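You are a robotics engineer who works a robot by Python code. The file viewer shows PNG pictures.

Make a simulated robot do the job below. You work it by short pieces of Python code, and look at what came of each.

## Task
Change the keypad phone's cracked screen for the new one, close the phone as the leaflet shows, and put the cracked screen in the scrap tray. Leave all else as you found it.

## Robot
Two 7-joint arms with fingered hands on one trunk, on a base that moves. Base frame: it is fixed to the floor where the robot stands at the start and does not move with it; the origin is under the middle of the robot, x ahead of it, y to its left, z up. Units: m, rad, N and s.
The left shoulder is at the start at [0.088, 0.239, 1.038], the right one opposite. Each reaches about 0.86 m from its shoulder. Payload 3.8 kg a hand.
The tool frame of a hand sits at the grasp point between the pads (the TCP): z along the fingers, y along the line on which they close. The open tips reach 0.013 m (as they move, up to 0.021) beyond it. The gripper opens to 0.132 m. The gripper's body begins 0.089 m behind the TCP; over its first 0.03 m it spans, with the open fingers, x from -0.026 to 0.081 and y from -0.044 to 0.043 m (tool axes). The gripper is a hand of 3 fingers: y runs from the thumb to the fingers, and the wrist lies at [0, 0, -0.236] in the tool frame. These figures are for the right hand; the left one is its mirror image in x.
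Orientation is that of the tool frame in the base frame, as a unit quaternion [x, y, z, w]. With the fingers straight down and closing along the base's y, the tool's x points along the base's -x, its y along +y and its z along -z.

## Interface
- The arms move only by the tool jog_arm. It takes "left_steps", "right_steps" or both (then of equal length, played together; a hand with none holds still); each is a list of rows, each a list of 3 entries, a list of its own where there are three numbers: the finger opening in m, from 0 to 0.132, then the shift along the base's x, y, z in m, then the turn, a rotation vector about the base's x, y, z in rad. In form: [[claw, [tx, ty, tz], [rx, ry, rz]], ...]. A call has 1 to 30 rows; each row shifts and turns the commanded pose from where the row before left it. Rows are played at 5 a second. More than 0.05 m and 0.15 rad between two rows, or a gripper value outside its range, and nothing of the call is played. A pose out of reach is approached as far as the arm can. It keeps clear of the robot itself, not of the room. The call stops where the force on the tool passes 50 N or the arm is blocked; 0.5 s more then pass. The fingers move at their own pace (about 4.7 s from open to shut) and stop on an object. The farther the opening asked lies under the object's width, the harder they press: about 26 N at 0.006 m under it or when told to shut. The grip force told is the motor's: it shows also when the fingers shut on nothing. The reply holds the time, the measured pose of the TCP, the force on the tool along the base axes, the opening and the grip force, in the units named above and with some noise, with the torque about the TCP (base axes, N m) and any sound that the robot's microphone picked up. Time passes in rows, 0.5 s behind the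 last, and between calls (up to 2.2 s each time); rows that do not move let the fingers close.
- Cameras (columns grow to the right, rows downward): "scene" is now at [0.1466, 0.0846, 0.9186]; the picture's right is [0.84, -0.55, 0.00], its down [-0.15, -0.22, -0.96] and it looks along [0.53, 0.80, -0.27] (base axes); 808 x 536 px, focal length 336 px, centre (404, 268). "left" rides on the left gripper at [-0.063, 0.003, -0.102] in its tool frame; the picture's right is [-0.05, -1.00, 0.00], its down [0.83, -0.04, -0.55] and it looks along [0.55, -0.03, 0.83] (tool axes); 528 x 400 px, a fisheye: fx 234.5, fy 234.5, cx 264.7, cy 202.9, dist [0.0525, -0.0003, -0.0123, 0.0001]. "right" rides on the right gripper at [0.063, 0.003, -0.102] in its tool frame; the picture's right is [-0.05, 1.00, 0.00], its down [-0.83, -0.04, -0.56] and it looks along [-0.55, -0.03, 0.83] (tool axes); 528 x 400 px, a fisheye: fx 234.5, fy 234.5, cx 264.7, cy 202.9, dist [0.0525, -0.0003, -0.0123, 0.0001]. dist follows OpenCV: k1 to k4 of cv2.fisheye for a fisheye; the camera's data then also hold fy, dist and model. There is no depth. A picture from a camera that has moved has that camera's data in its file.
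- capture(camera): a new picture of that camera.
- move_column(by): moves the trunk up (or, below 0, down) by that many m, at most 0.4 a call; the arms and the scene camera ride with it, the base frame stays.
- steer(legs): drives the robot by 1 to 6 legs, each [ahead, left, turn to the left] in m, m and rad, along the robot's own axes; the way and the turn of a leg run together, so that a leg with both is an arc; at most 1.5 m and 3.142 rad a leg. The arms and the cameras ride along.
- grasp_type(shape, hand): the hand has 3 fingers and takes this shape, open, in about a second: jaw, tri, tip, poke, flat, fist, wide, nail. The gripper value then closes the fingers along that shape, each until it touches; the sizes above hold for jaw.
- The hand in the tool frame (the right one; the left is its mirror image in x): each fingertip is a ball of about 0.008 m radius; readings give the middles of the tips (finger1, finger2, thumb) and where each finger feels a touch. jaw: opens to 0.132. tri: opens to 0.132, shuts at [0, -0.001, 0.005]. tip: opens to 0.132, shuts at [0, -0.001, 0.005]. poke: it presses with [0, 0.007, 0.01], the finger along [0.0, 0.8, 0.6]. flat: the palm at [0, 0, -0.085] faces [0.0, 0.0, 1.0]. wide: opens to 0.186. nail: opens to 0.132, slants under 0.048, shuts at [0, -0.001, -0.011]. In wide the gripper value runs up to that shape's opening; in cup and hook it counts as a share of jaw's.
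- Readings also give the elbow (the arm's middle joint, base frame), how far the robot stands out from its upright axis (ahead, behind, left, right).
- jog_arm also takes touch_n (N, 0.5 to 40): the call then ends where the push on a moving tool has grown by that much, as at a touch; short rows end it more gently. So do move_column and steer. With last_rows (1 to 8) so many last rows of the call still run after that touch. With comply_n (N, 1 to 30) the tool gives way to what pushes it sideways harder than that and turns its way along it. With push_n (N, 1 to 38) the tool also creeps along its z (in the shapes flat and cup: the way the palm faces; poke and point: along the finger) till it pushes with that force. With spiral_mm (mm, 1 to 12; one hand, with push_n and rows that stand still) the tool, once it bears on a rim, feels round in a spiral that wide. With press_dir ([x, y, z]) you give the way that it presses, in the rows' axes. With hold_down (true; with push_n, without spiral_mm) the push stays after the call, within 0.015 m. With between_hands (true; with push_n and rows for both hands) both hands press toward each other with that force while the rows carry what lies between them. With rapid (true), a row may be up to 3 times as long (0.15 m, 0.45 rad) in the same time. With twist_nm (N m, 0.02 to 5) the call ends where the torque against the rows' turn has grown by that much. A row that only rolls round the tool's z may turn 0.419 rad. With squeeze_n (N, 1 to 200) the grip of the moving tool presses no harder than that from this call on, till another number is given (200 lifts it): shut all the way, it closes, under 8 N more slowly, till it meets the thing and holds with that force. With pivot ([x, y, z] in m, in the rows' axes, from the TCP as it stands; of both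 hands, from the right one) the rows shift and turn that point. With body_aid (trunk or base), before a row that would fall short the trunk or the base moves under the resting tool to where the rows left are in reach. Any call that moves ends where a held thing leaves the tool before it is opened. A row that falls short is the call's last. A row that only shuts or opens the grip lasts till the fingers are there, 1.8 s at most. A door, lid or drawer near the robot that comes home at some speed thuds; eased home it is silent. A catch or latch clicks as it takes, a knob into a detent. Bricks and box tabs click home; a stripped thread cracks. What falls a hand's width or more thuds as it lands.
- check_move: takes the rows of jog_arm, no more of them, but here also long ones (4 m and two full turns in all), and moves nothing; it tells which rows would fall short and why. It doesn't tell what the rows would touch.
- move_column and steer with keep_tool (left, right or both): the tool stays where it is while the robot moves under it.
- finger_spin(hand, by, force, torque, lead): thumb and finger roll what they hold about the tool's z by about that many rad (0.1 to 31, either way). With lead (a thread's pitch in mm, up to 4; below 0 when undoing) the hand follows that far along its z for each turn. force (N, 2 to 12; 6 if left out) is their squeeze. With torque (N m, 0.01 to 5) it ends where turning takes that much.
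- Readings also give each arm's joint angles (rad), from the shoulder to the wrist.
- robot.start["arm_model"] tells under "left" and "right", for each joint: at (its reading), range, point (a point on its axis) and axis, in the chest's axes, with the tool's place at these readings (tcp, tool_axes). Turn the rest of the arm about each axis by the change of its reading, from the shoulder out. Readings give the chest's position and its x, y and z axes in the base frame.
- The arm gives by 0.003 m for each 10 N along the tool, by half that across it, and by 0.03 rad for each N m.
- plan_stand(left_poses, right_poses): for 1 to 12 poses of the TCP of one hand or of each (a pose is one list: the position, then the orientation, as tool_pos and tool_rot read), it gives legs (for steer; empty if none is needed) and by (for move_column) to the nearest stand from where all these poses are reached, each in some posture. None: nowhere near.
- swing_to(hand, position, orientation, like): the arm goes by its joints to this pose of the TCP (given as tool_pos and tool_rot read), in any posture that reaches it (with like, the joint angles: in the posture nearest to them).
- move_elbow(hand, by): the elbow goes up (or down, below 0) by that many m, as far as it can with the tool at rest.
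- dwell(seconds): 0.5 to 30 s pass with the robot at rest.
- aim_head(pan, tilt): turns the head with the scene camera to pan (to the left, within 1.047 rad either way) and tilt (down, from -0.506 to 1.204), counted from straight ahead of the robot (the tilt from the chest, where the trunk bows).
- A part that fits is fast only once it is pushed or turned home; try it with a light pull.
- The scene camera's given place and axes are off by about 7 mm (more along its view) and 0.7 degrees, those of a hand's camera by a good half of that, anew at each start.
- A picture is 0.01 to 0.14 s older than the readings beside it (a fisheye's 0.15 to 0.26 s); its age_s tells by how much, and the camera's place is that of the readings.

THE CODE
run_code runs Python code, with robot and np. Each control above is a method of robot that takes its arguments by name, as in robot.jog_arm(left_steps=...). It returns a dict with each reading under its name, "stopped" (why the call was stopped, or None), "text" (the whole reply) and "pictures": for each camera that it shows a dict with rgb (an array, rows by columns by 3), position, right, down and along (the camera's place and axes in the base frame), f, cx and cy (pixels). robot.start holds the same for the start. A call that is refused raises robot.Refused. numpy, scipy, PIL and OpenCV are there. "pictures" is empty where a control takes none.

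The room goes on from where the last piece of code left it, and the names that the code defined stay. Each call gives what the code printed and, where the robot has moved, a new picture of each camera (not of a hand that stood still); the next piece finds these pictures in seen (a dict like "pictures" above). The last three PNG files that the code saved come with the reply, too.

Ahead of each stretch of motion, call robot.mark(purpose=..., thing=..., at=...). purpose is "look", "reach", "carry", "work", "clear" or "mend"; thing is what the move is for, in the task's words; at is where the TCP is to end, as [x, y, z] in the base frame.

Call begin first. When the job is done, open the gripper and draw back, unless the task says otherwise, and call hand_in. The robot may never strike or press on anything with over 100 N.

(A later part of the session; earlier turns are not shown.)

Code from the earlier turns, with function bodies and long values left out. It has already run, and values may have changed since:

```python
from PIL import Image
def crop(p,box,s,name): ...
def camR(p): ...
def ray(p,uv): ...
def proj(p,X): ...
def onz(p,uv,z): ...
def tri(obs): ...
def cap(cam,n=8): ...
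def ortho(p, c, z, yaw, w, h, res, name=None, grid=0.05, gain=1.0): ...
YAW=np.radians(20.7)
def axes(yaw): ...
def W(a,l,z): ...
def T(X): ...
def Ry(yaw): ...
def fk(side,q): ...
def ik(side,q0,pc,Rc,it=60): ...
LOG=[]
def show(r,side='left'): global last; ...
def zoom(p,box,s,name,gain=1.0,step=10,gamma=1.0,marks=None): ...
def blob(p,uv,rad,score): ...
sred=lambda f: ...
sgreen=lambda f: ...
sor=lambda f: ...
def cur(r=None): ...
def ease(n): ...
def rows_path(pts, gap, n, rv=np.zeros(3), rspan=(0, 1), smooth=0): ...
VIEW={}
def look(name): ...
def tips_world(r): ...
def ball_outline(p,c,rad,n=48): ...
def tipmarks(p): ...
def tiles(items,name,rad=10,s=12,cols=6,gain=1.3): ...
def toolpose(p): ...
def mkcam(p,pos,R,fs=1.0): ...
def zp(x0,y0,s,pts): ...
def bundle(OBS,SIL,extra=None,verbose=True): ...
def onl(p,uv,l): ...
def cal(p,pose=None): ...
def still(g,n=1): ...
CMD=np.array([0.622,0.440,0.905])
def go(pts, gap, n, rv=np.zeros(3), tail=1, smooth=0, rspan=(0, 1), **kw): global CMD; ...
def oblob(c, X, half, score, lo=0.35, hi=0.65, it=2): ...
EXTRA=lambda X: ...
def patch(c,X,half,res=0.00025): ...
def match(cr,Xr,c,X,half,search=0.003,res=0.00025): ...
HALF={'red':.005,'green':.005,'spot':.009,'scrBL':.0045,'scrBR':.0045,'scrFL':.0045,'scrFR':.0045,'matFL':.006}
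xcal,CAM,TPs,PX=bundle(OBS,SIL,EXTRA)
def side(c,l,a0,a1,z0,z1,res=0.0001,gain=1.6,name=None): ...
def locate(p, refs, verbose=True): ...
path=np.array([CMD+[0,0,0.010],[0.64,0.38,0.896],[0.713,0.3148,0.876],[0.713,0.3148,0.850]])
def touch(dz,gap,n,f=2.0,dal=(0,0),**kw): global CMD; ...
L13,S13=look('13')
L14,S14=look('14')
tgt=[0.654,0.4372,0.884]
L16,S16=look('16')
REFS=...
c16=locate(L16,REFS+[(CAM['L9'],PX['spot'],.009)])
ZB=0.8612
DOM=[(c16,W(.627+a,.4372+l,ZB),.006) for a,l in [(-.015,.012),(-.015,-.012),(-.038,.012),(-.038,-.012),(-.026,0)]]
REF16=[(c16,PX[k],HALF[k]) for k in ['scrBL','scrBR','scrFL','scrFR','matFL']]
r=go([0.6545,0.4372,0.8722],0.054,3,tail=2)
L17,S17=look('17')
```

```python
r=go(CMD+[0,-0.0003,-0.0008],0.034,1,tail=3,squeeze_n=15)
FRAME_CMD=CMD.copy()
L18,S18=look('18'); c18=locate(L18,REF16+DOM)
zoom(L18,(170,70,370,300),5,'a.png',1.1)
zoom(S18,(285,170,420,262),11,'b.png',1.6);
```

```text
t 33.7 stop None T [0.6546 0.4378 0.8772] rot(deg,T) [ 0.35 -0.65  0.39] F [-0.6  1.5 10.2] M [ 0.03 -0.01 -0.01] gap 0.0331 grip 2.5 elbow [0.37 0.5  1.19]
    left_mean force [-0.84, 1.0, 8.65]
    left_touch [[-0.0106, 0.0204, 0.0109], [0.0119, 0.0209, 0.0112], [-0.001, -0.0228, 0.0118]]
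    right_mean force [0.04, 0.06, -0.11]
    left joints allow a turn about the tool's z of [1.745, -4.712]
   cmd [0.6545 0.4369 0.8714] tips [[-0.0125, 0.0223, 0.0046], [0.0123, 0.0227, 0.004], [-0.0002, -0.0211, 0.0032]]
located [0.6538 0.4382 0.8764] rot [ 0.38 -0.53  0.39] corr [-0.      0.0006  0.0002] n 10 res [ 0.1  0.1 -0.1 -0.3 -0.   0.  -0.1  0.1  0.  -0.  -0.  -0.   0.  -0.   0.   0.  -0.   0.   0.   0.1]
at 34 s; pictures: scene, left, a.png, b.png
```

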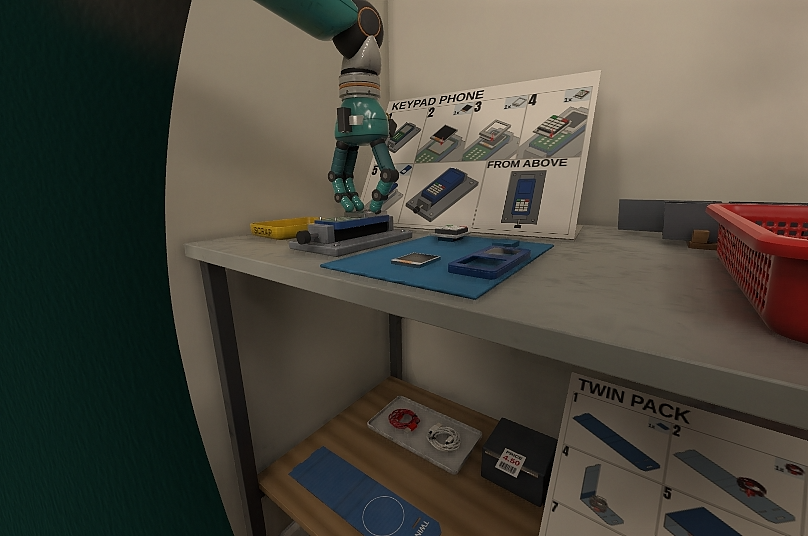

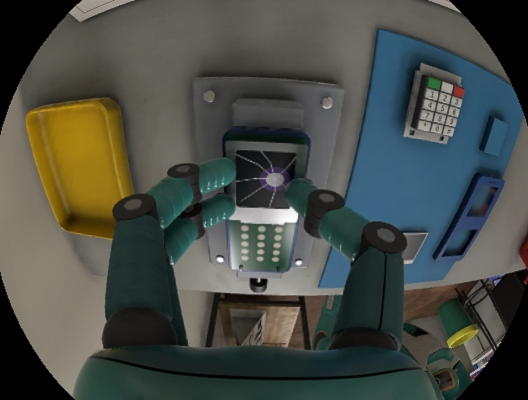

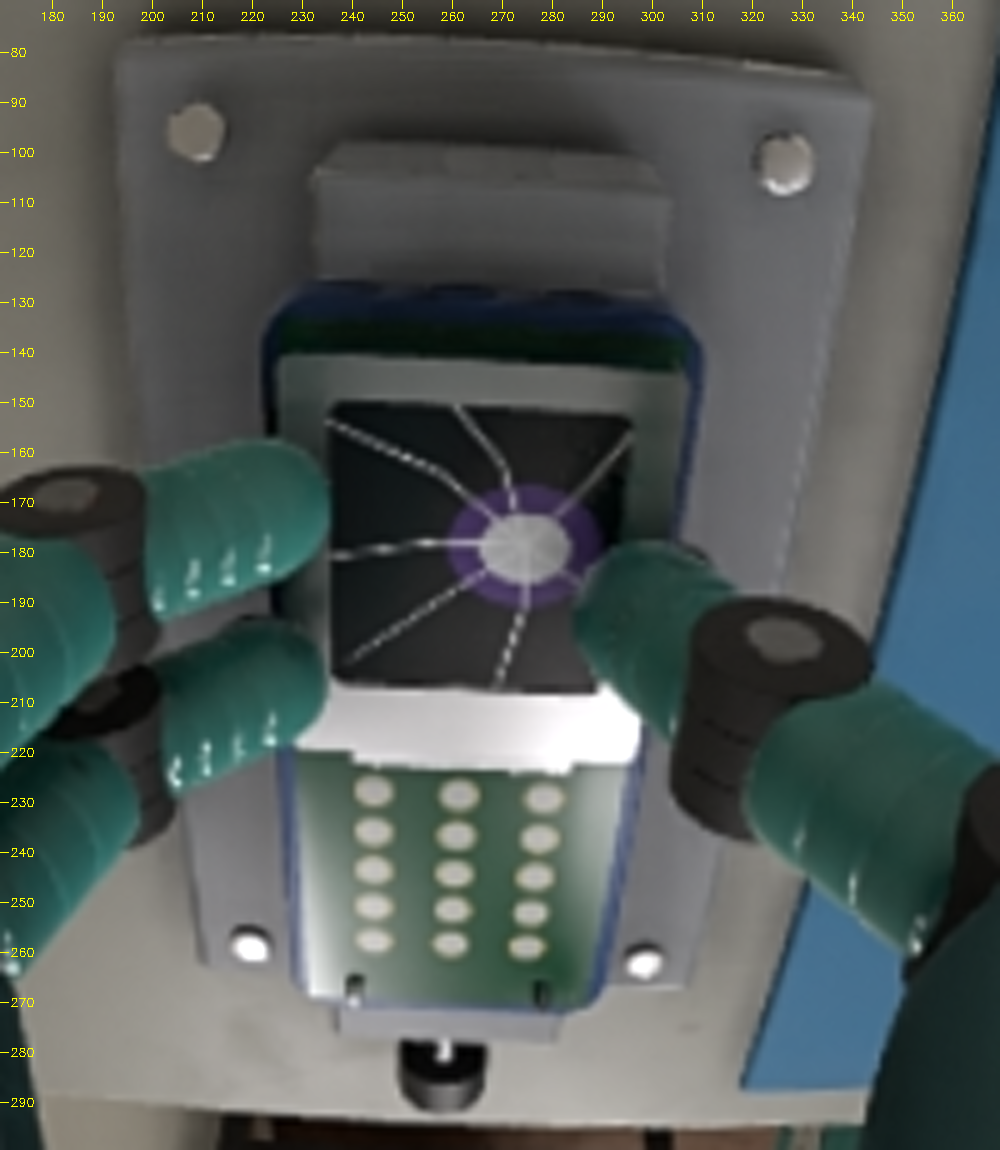

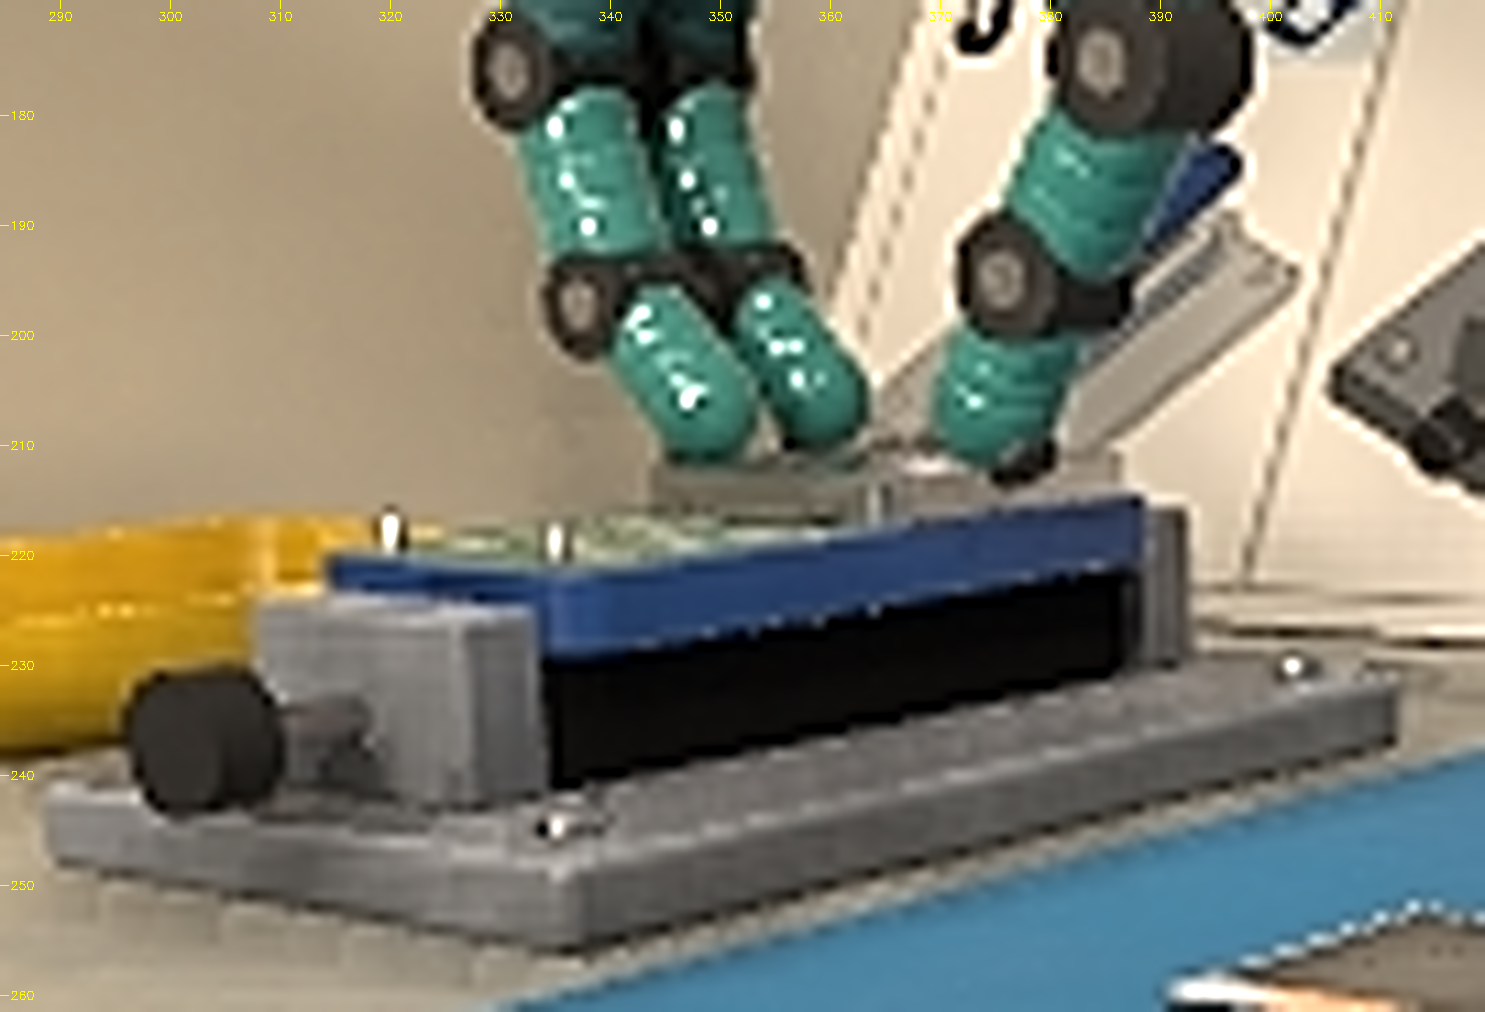

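```python
tgt=[0.6545,0.4369,0.886]
robot.mark(purpose='mend',thing='frame over the cracked screen',at=list(W(*tgt)))
r=go(tgt,[0.034,0.04,0.05],3,tail=0)
r=robot.grasp_type(shape='nail',hand='left'); show(r); print(r['left_fingertips'])
L19,S19=look('19')
zoom(L19,(70,70,460,300),4,'a.png',1.1)
zoom(S19,(285,140,440,262),9,'b.png',1.6);
```

```text
t 34.8 stop None T [0.653  0.4369 0.8857] rot(deg,T) [ 0.18 -0.27  0.39] F [0.5 0.7 0.4] M [0.01 0.01 0.01] gap 0.0494 grip 0.1 elbow [0.37 0.5  1.19]
    left joints allow a turn about the tool's z of [1.745, -4.712]
   cmd [0.6545 0.4369 0.886 ] tips [[-0.0118, 0.0318, 0.0056], [0.0121, 0.0326, 0.0056], [0.0003, -0.0336, 0.0043]]
t 35.7 stop None T [0.653  0.4369 0.8856] rot(deg,T) [ 0.18 -0.27  0.39] F [ 0.2  0.2 -0.4] M [ 0.02 -0.02 -0.01] gap 0.1313 grip 0.0 elbow [0.37 0.5  1.19]
[[-0.0123, 0.0723, 0.0061], [0.0124, 0.0727, 0.0059], [0.0008, -0.0741, 0.0048]]
at 36 s; pictures: scene, left, a.png, b.png
```

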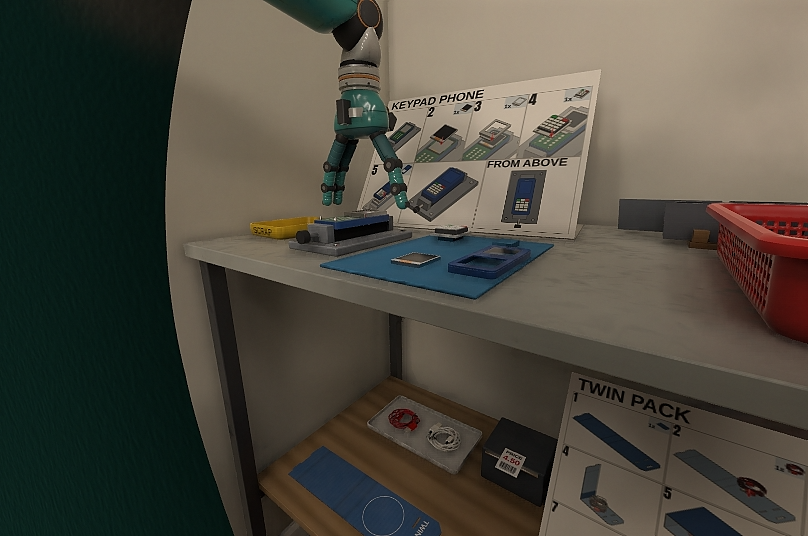

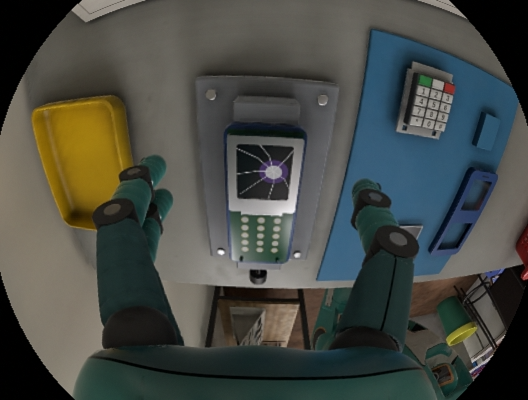

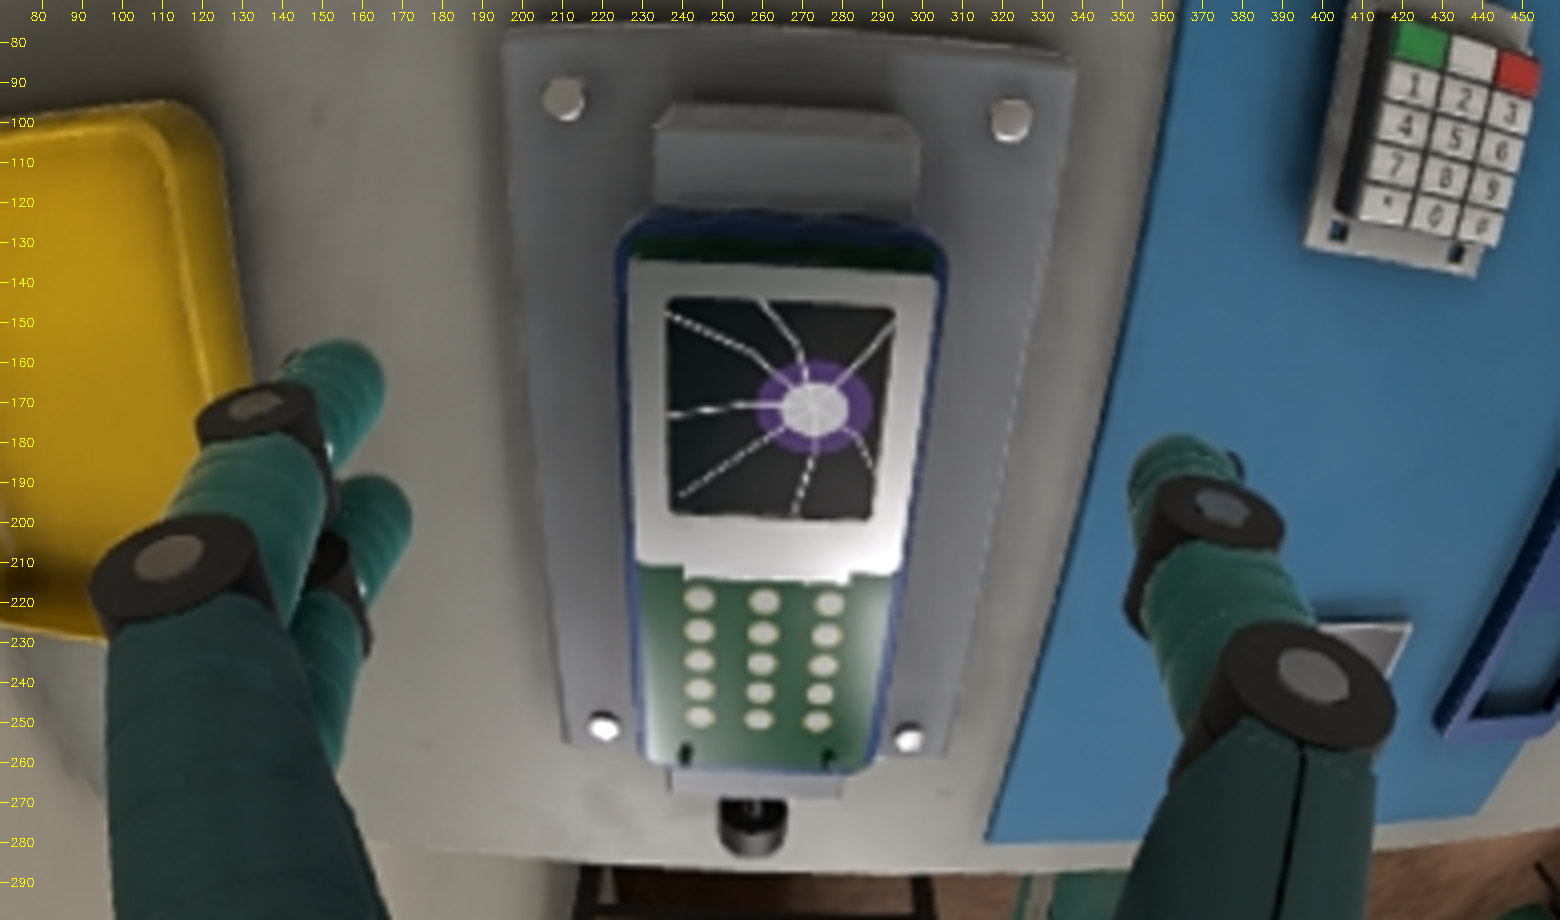

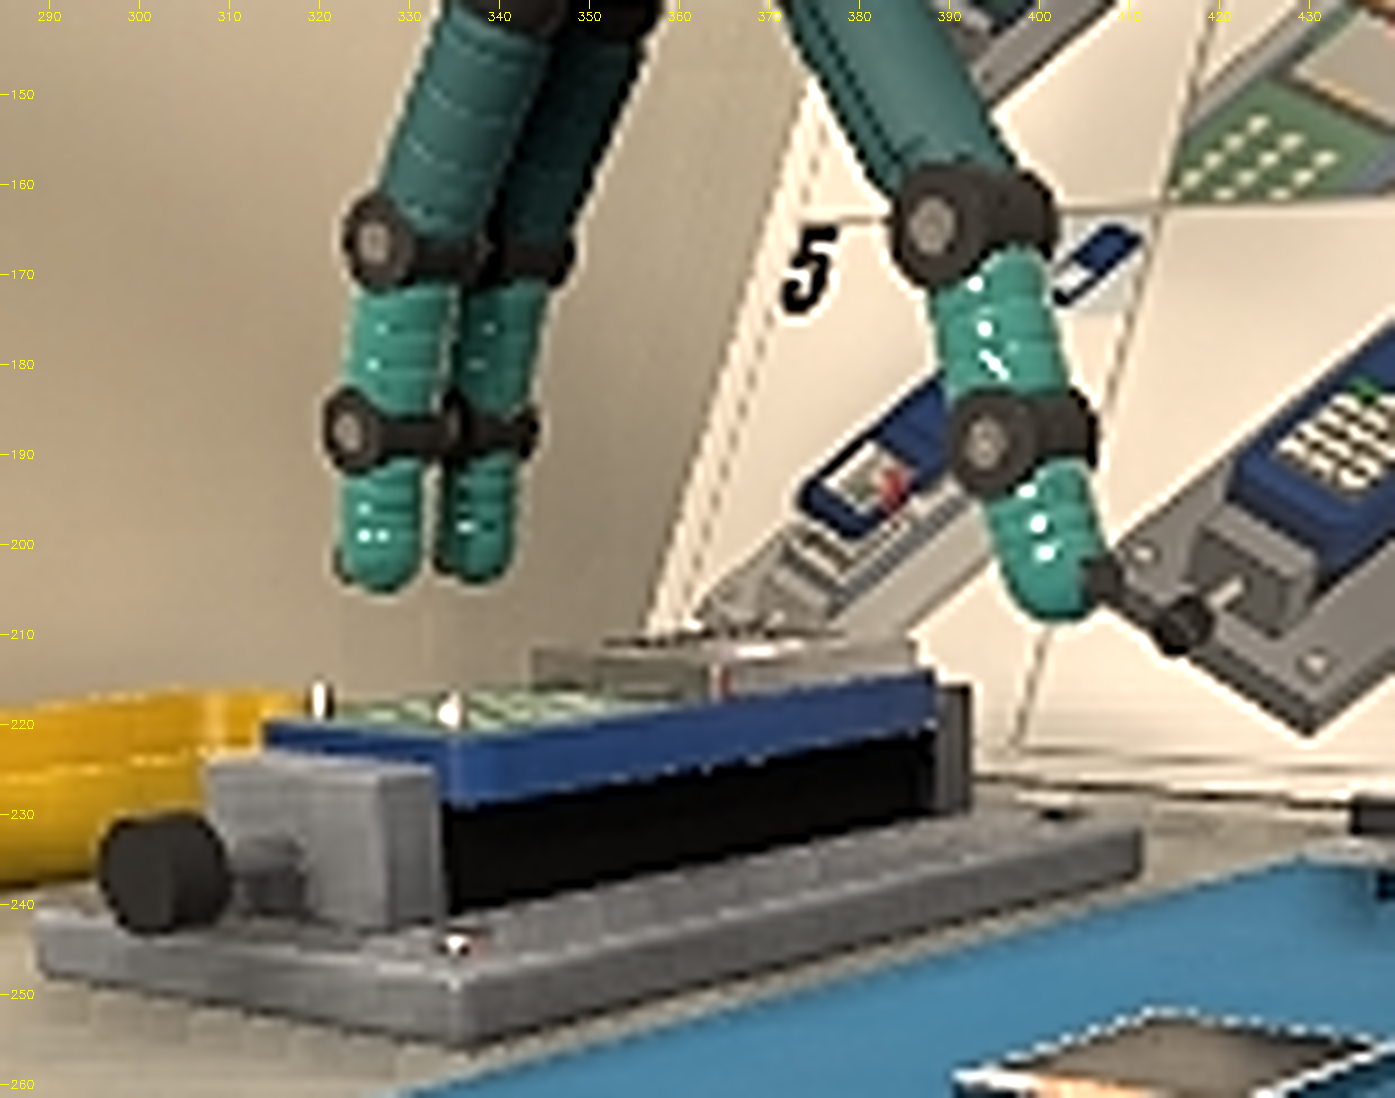

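```python
robot.mark(purpose='reach',thing='frame over the cracked screen',at=list(W(0.654,0.437,0.86)))
r=robot.jog_arm(left_steps=still(0.052,7)); show(r); print(r['left_fingertips'])
L20,S20=look('20')
zoom(L20,(70,70,460,300),4,'a.png',1.1)
zoom(S20,(285,140,440,262),9,'b.png',1.6);
```

```text
t 38.9 stop None T [0.6529 0.4369 0.8856] rot(deg,T) [ 0.18 -0.27  0.39] F [-0.2  0.4  0.8] M [-0.03  0.01  0.01] gap 0.0522 grip 0.1 elbow [0.37 0.5  1.19]
    left_mean force [0.05, -0.14, -0.1]
    right_mean force [0.03, 0.14, 0.05]
    left joints allow a turn about the tool's z of [1.745, -4.712]
[[-0.0117, 0.0334, -0.0085], [0.0121, 0.0331, -0.0081], [0.0001, -0.0354, -0.0083]]
at 39 s; pictures: scene, left, a.png, b.png
```

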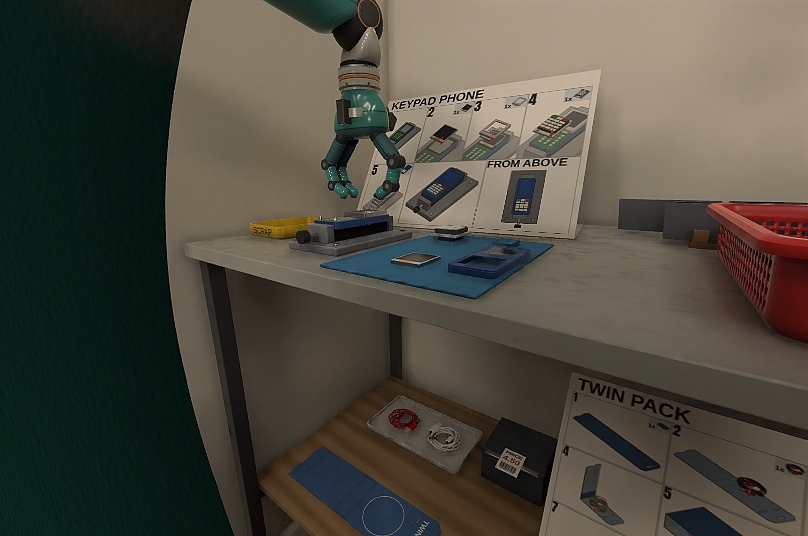

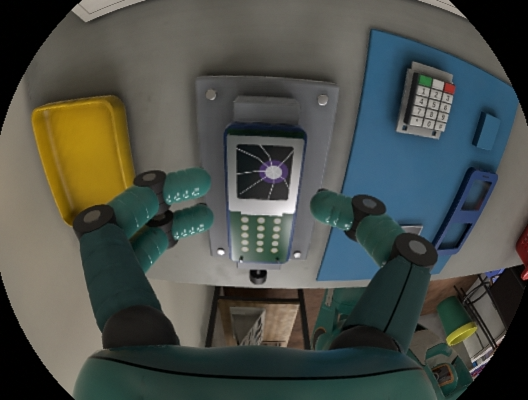

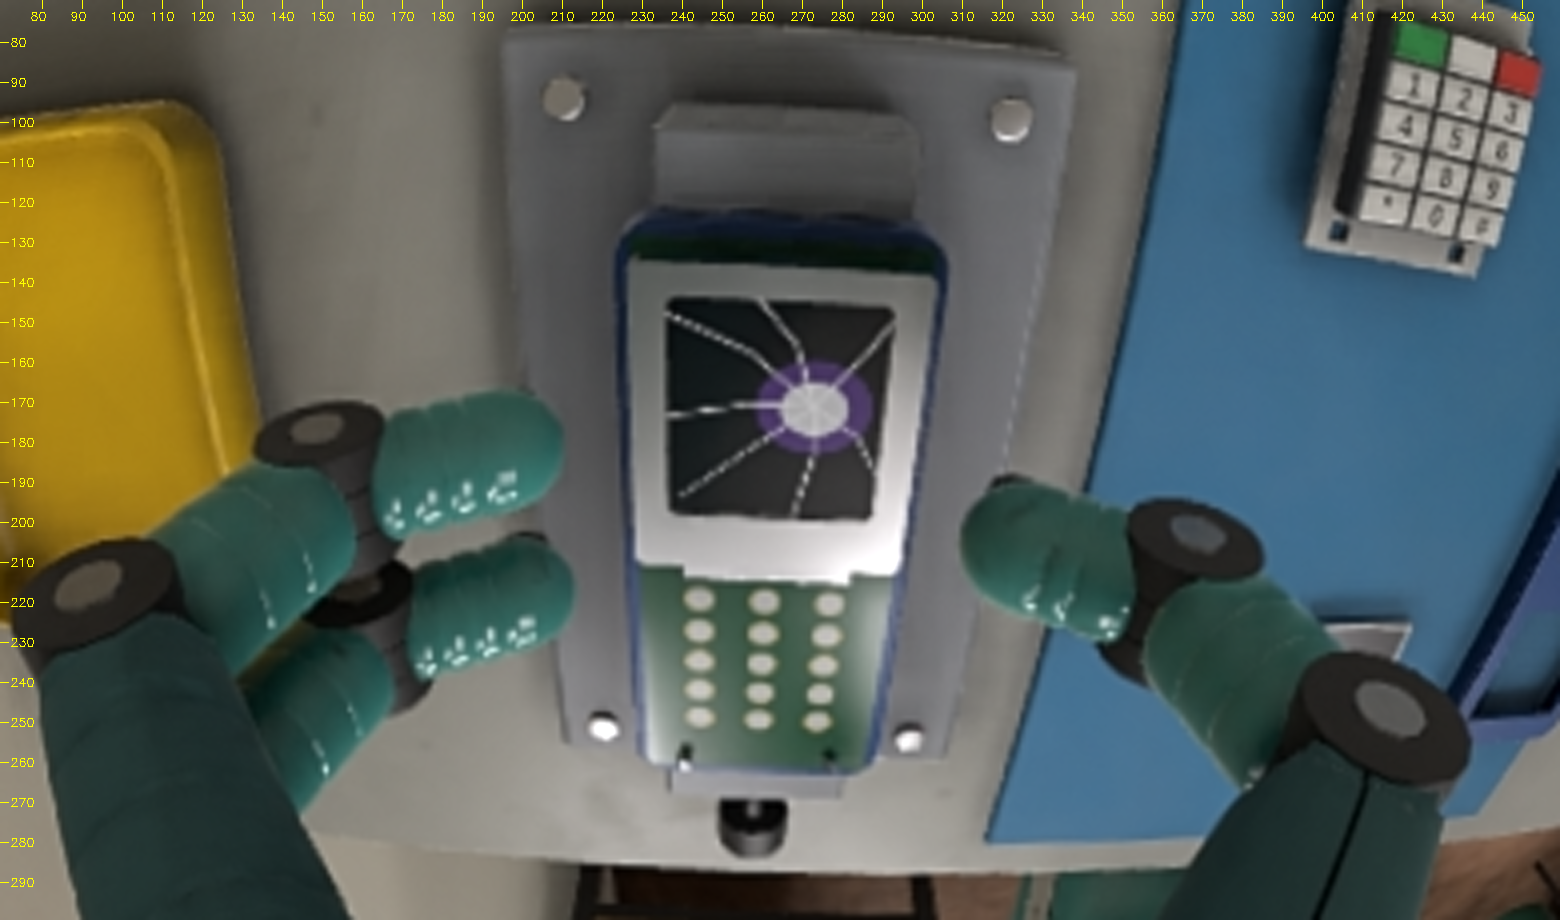

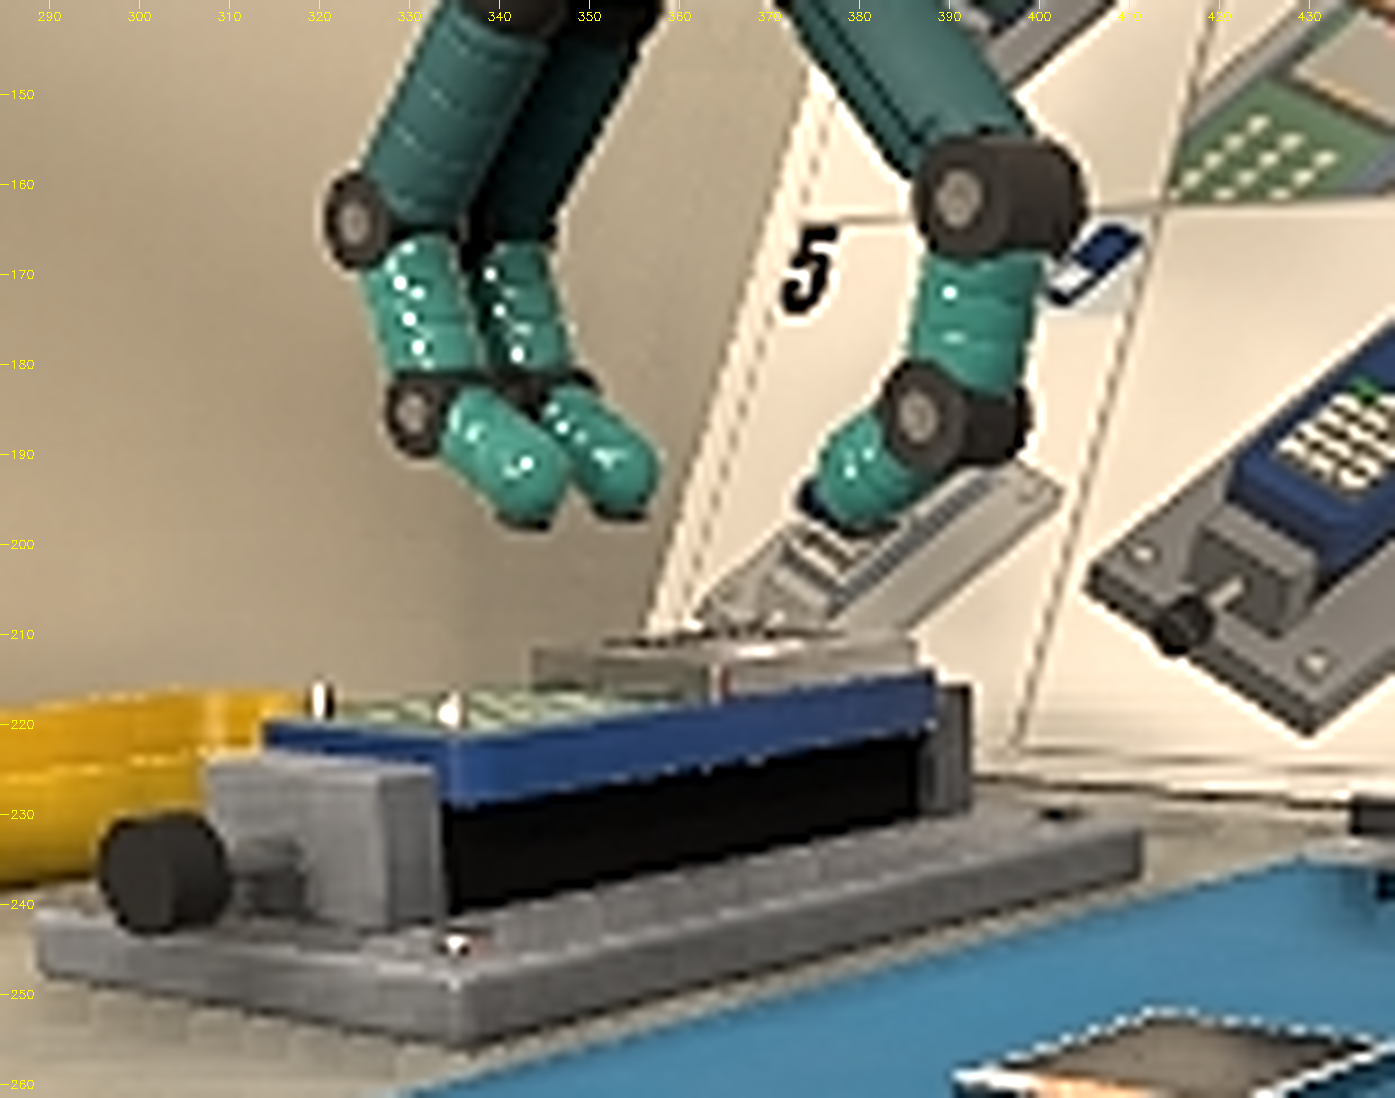

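```python
c20=locate(L20,REF16+DOM)
d=np.array([0.654,0.4376,0])-T(c20['tp'][0]); print(d)
r=go([CMD[0]+0.0003,CMD[1]+d[1],0.8585],0.049,6,tail=2,touch_n=3)
L21,S21=look('21'); c21=locate(L21,REF16+DOM)
zoom(L21,(170,100,370,300),6,'a.png',1.1,marks=np.vstack([ball_outline(c21,c21['tp'][0]+c21['tp'][1].apply(t),rd) for t,rd in zip(r['left_fingertips'],[.0075,.0075,.0085])]))
zoom(S21,(285,170,420,262),11,'b.png',1.6);
```

```text
located [0.6538 0.4377 0.886 ] rot [ 0.17 -0.25  0.3 ] corr [0.0008 0.0004 0.0009] n 10 res [-0.  -0.   0.  -0.  -0.  -0.1 -0.   0.   0.1 -0.1 -0.   0.   0.   0.  -0.   0.1 -0.   0.1 -0.   0. ]
[ 0.0002 -0.0001 -0.886 ]
t 40.8 stop None T [0.6532 0.437  0.8596] rot(deg,T) [ 0.18 -0.27  0.39] F [ 0.7 -0.1 -0.2] M [-0.03  0.01 -0.02] gap 0.0488 grip 0.1 elbow [0.38 0.5  1.19]
    left_mean force [-0.3, -0.14, -0.21]
    right_mean force [0.39, -0.4, -0.13]
    left joints allow a turn about the tool's z of [1.745, -4.712]
   cmd [0.6548 0.4368 0.8585] tips [[-0.0125, 0.0331, -0.0107], [0.0119, 0.0317, -0.0102], [-0.0002, -0.0338, -0.0111]]
located [0.6536 0.4375 0.8591] rot [ 0.17 -0.22  0.31] corr [ 0.0006  0.0004 -0.0003] n 8 res [-0.1 -0.  -0.1 -0.1  0.   0.1  0.1 -0.  -0.1 -0.1  0.   0.   0.1 -0.   0.1  0.1]
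at 41 s; pictures: scene, left, a.png, b.png
```

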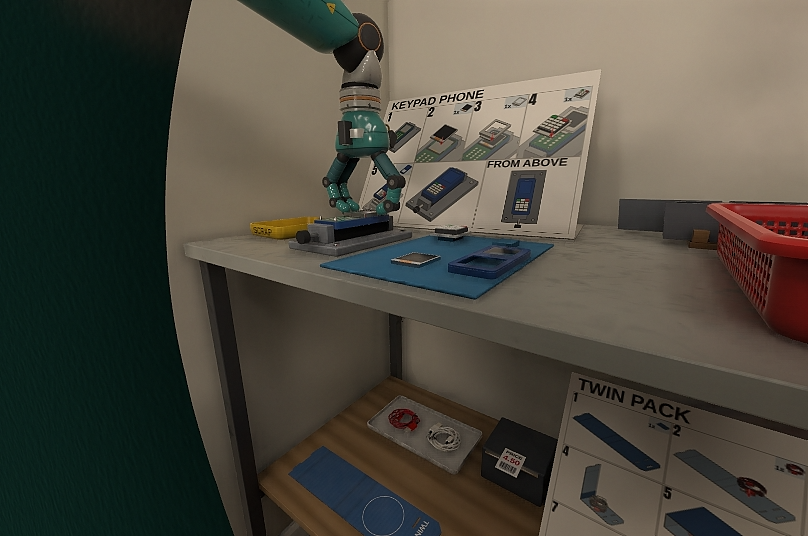

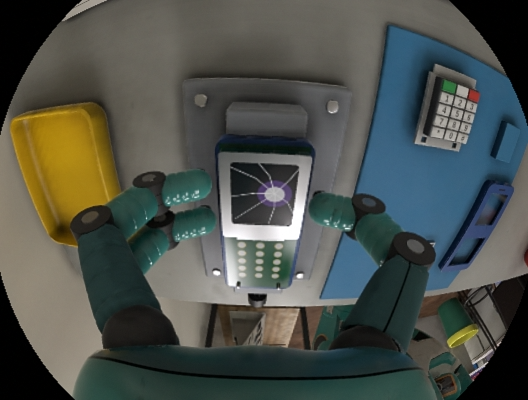

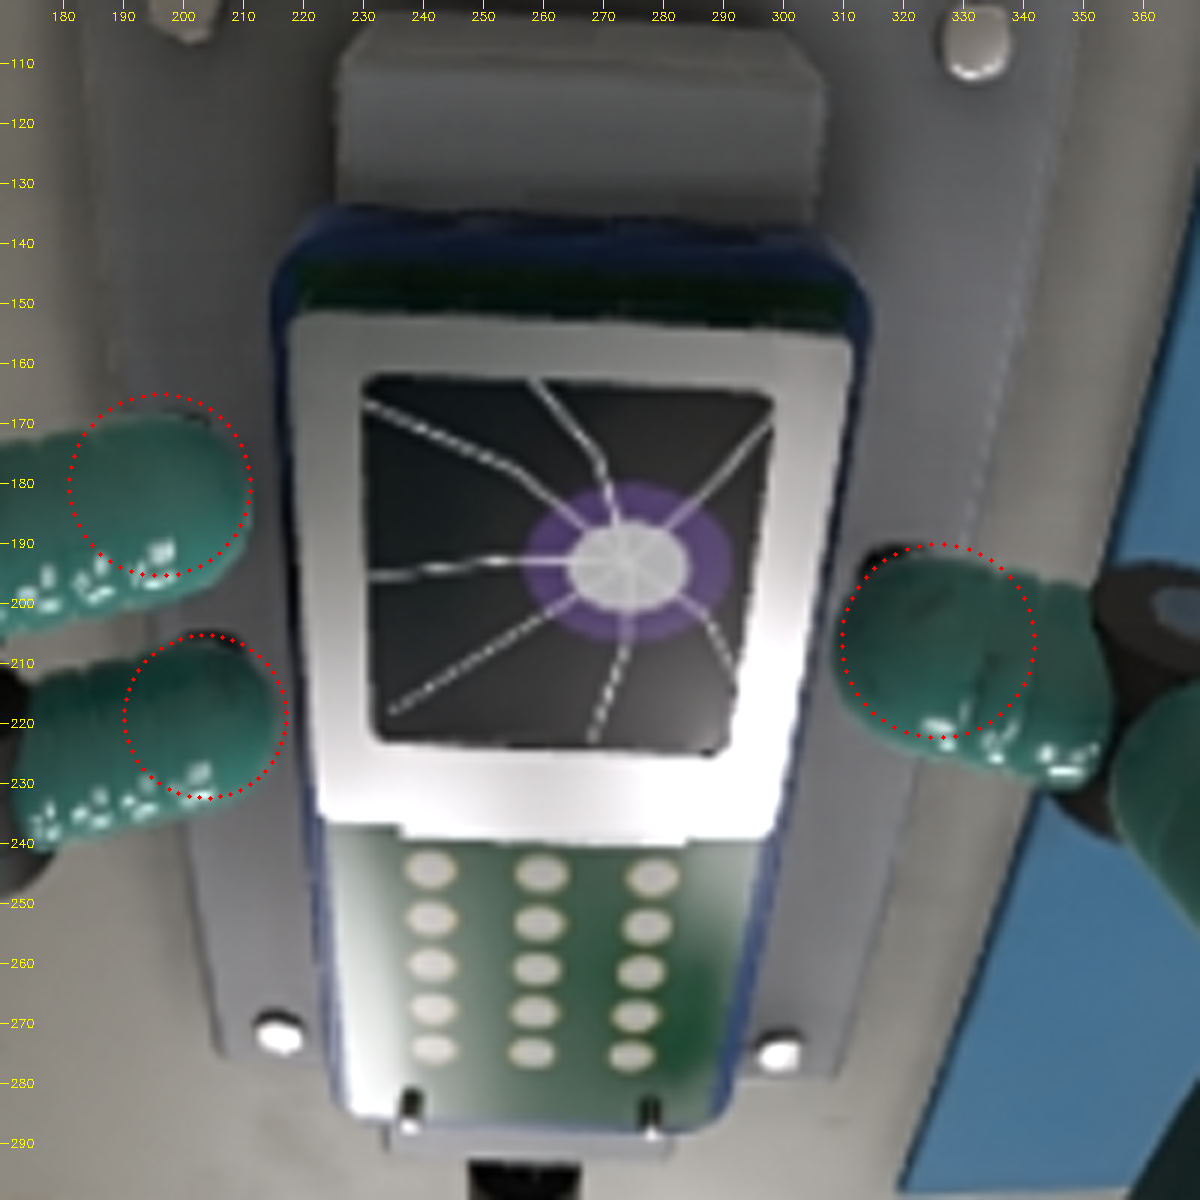

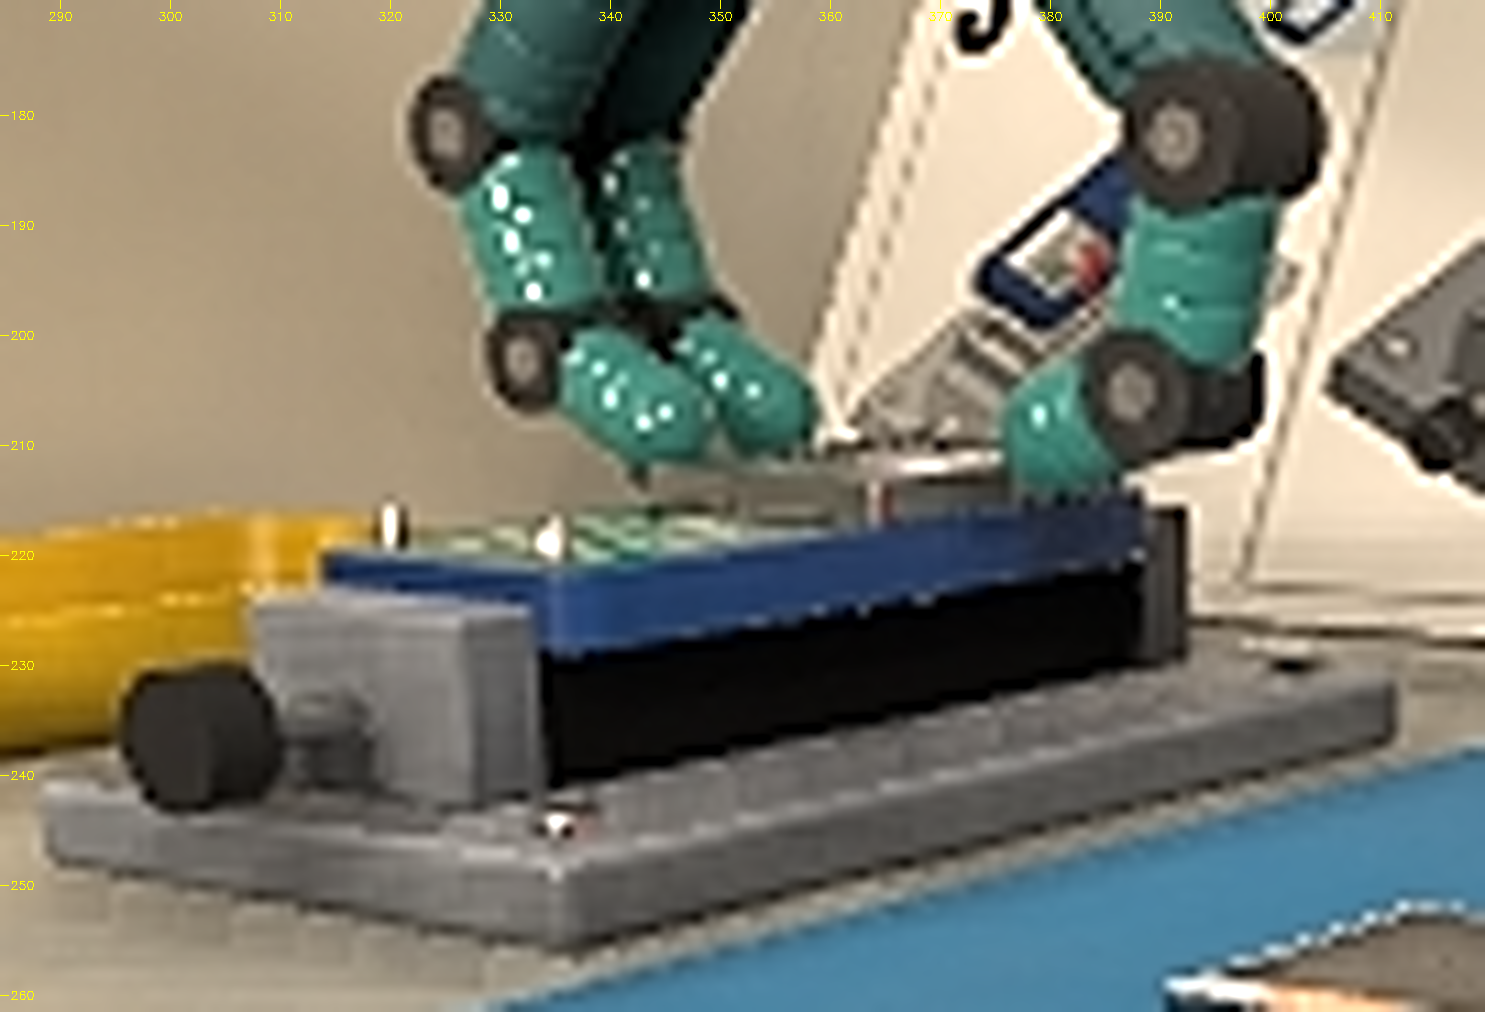

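```python
rows=rows_path([[0,0,-0.0033]],0.049,2)+still(0.049,1)+still(0.036,4)
r=robot.jog_arm(left_steps=rows,squeeze_n=5); CMD=CMD+[0,0,-0.0033]; show(r); print(r['left_fingertips'])
L22,S22=look('22'); c22=locate(L22,REF16+DOM)
zoom(L22,(170,100,370,300),6,'a.png',1.1)
zoom(S22,(285,170,420,262),11,'b.png',1.6);
```

```text
t 42.7 stop None T [0.6537 0.4379 0.8559] rot(deg,T) [ 0.18 -0.27  0.39] F [ 0.2 -1.2  1.5] M [ 0.05 -0.01  0.  ] gap 0.0418 grip 4.9 elbow [0.38 0.5  1.19]
    left_mean force [0.15, -0.24, 0.71]
    left_touch [[-0.0095, 0.0249, -0.0048], [0.012, 0.0251, -0.0044], [-0.0014, -0.0247, -0.0029]]
    right_mean force [-0.1, -0.01, 0.08]
    left joints allow a turn about the tool's z of [1.745, -4.712]
[[-0.0119, 0.0292, -0.0111], [0.0125, 0.0306, -0.0098], [0.0001, -0.0314, -0.0105]]
located [0.6542 0.4364 0.8563] rot [ 0.21 -0.24  0.33] corr [ 0.0007 -0.0004  0.0003] n 7 res [-0.  -0.  -0.2 -0.   0.   0.  -0.1 -0.   0.   0.   0.1 -0.   0.1  0. ]
at 43 s; pictures: scene, left, a.png, b.png
```

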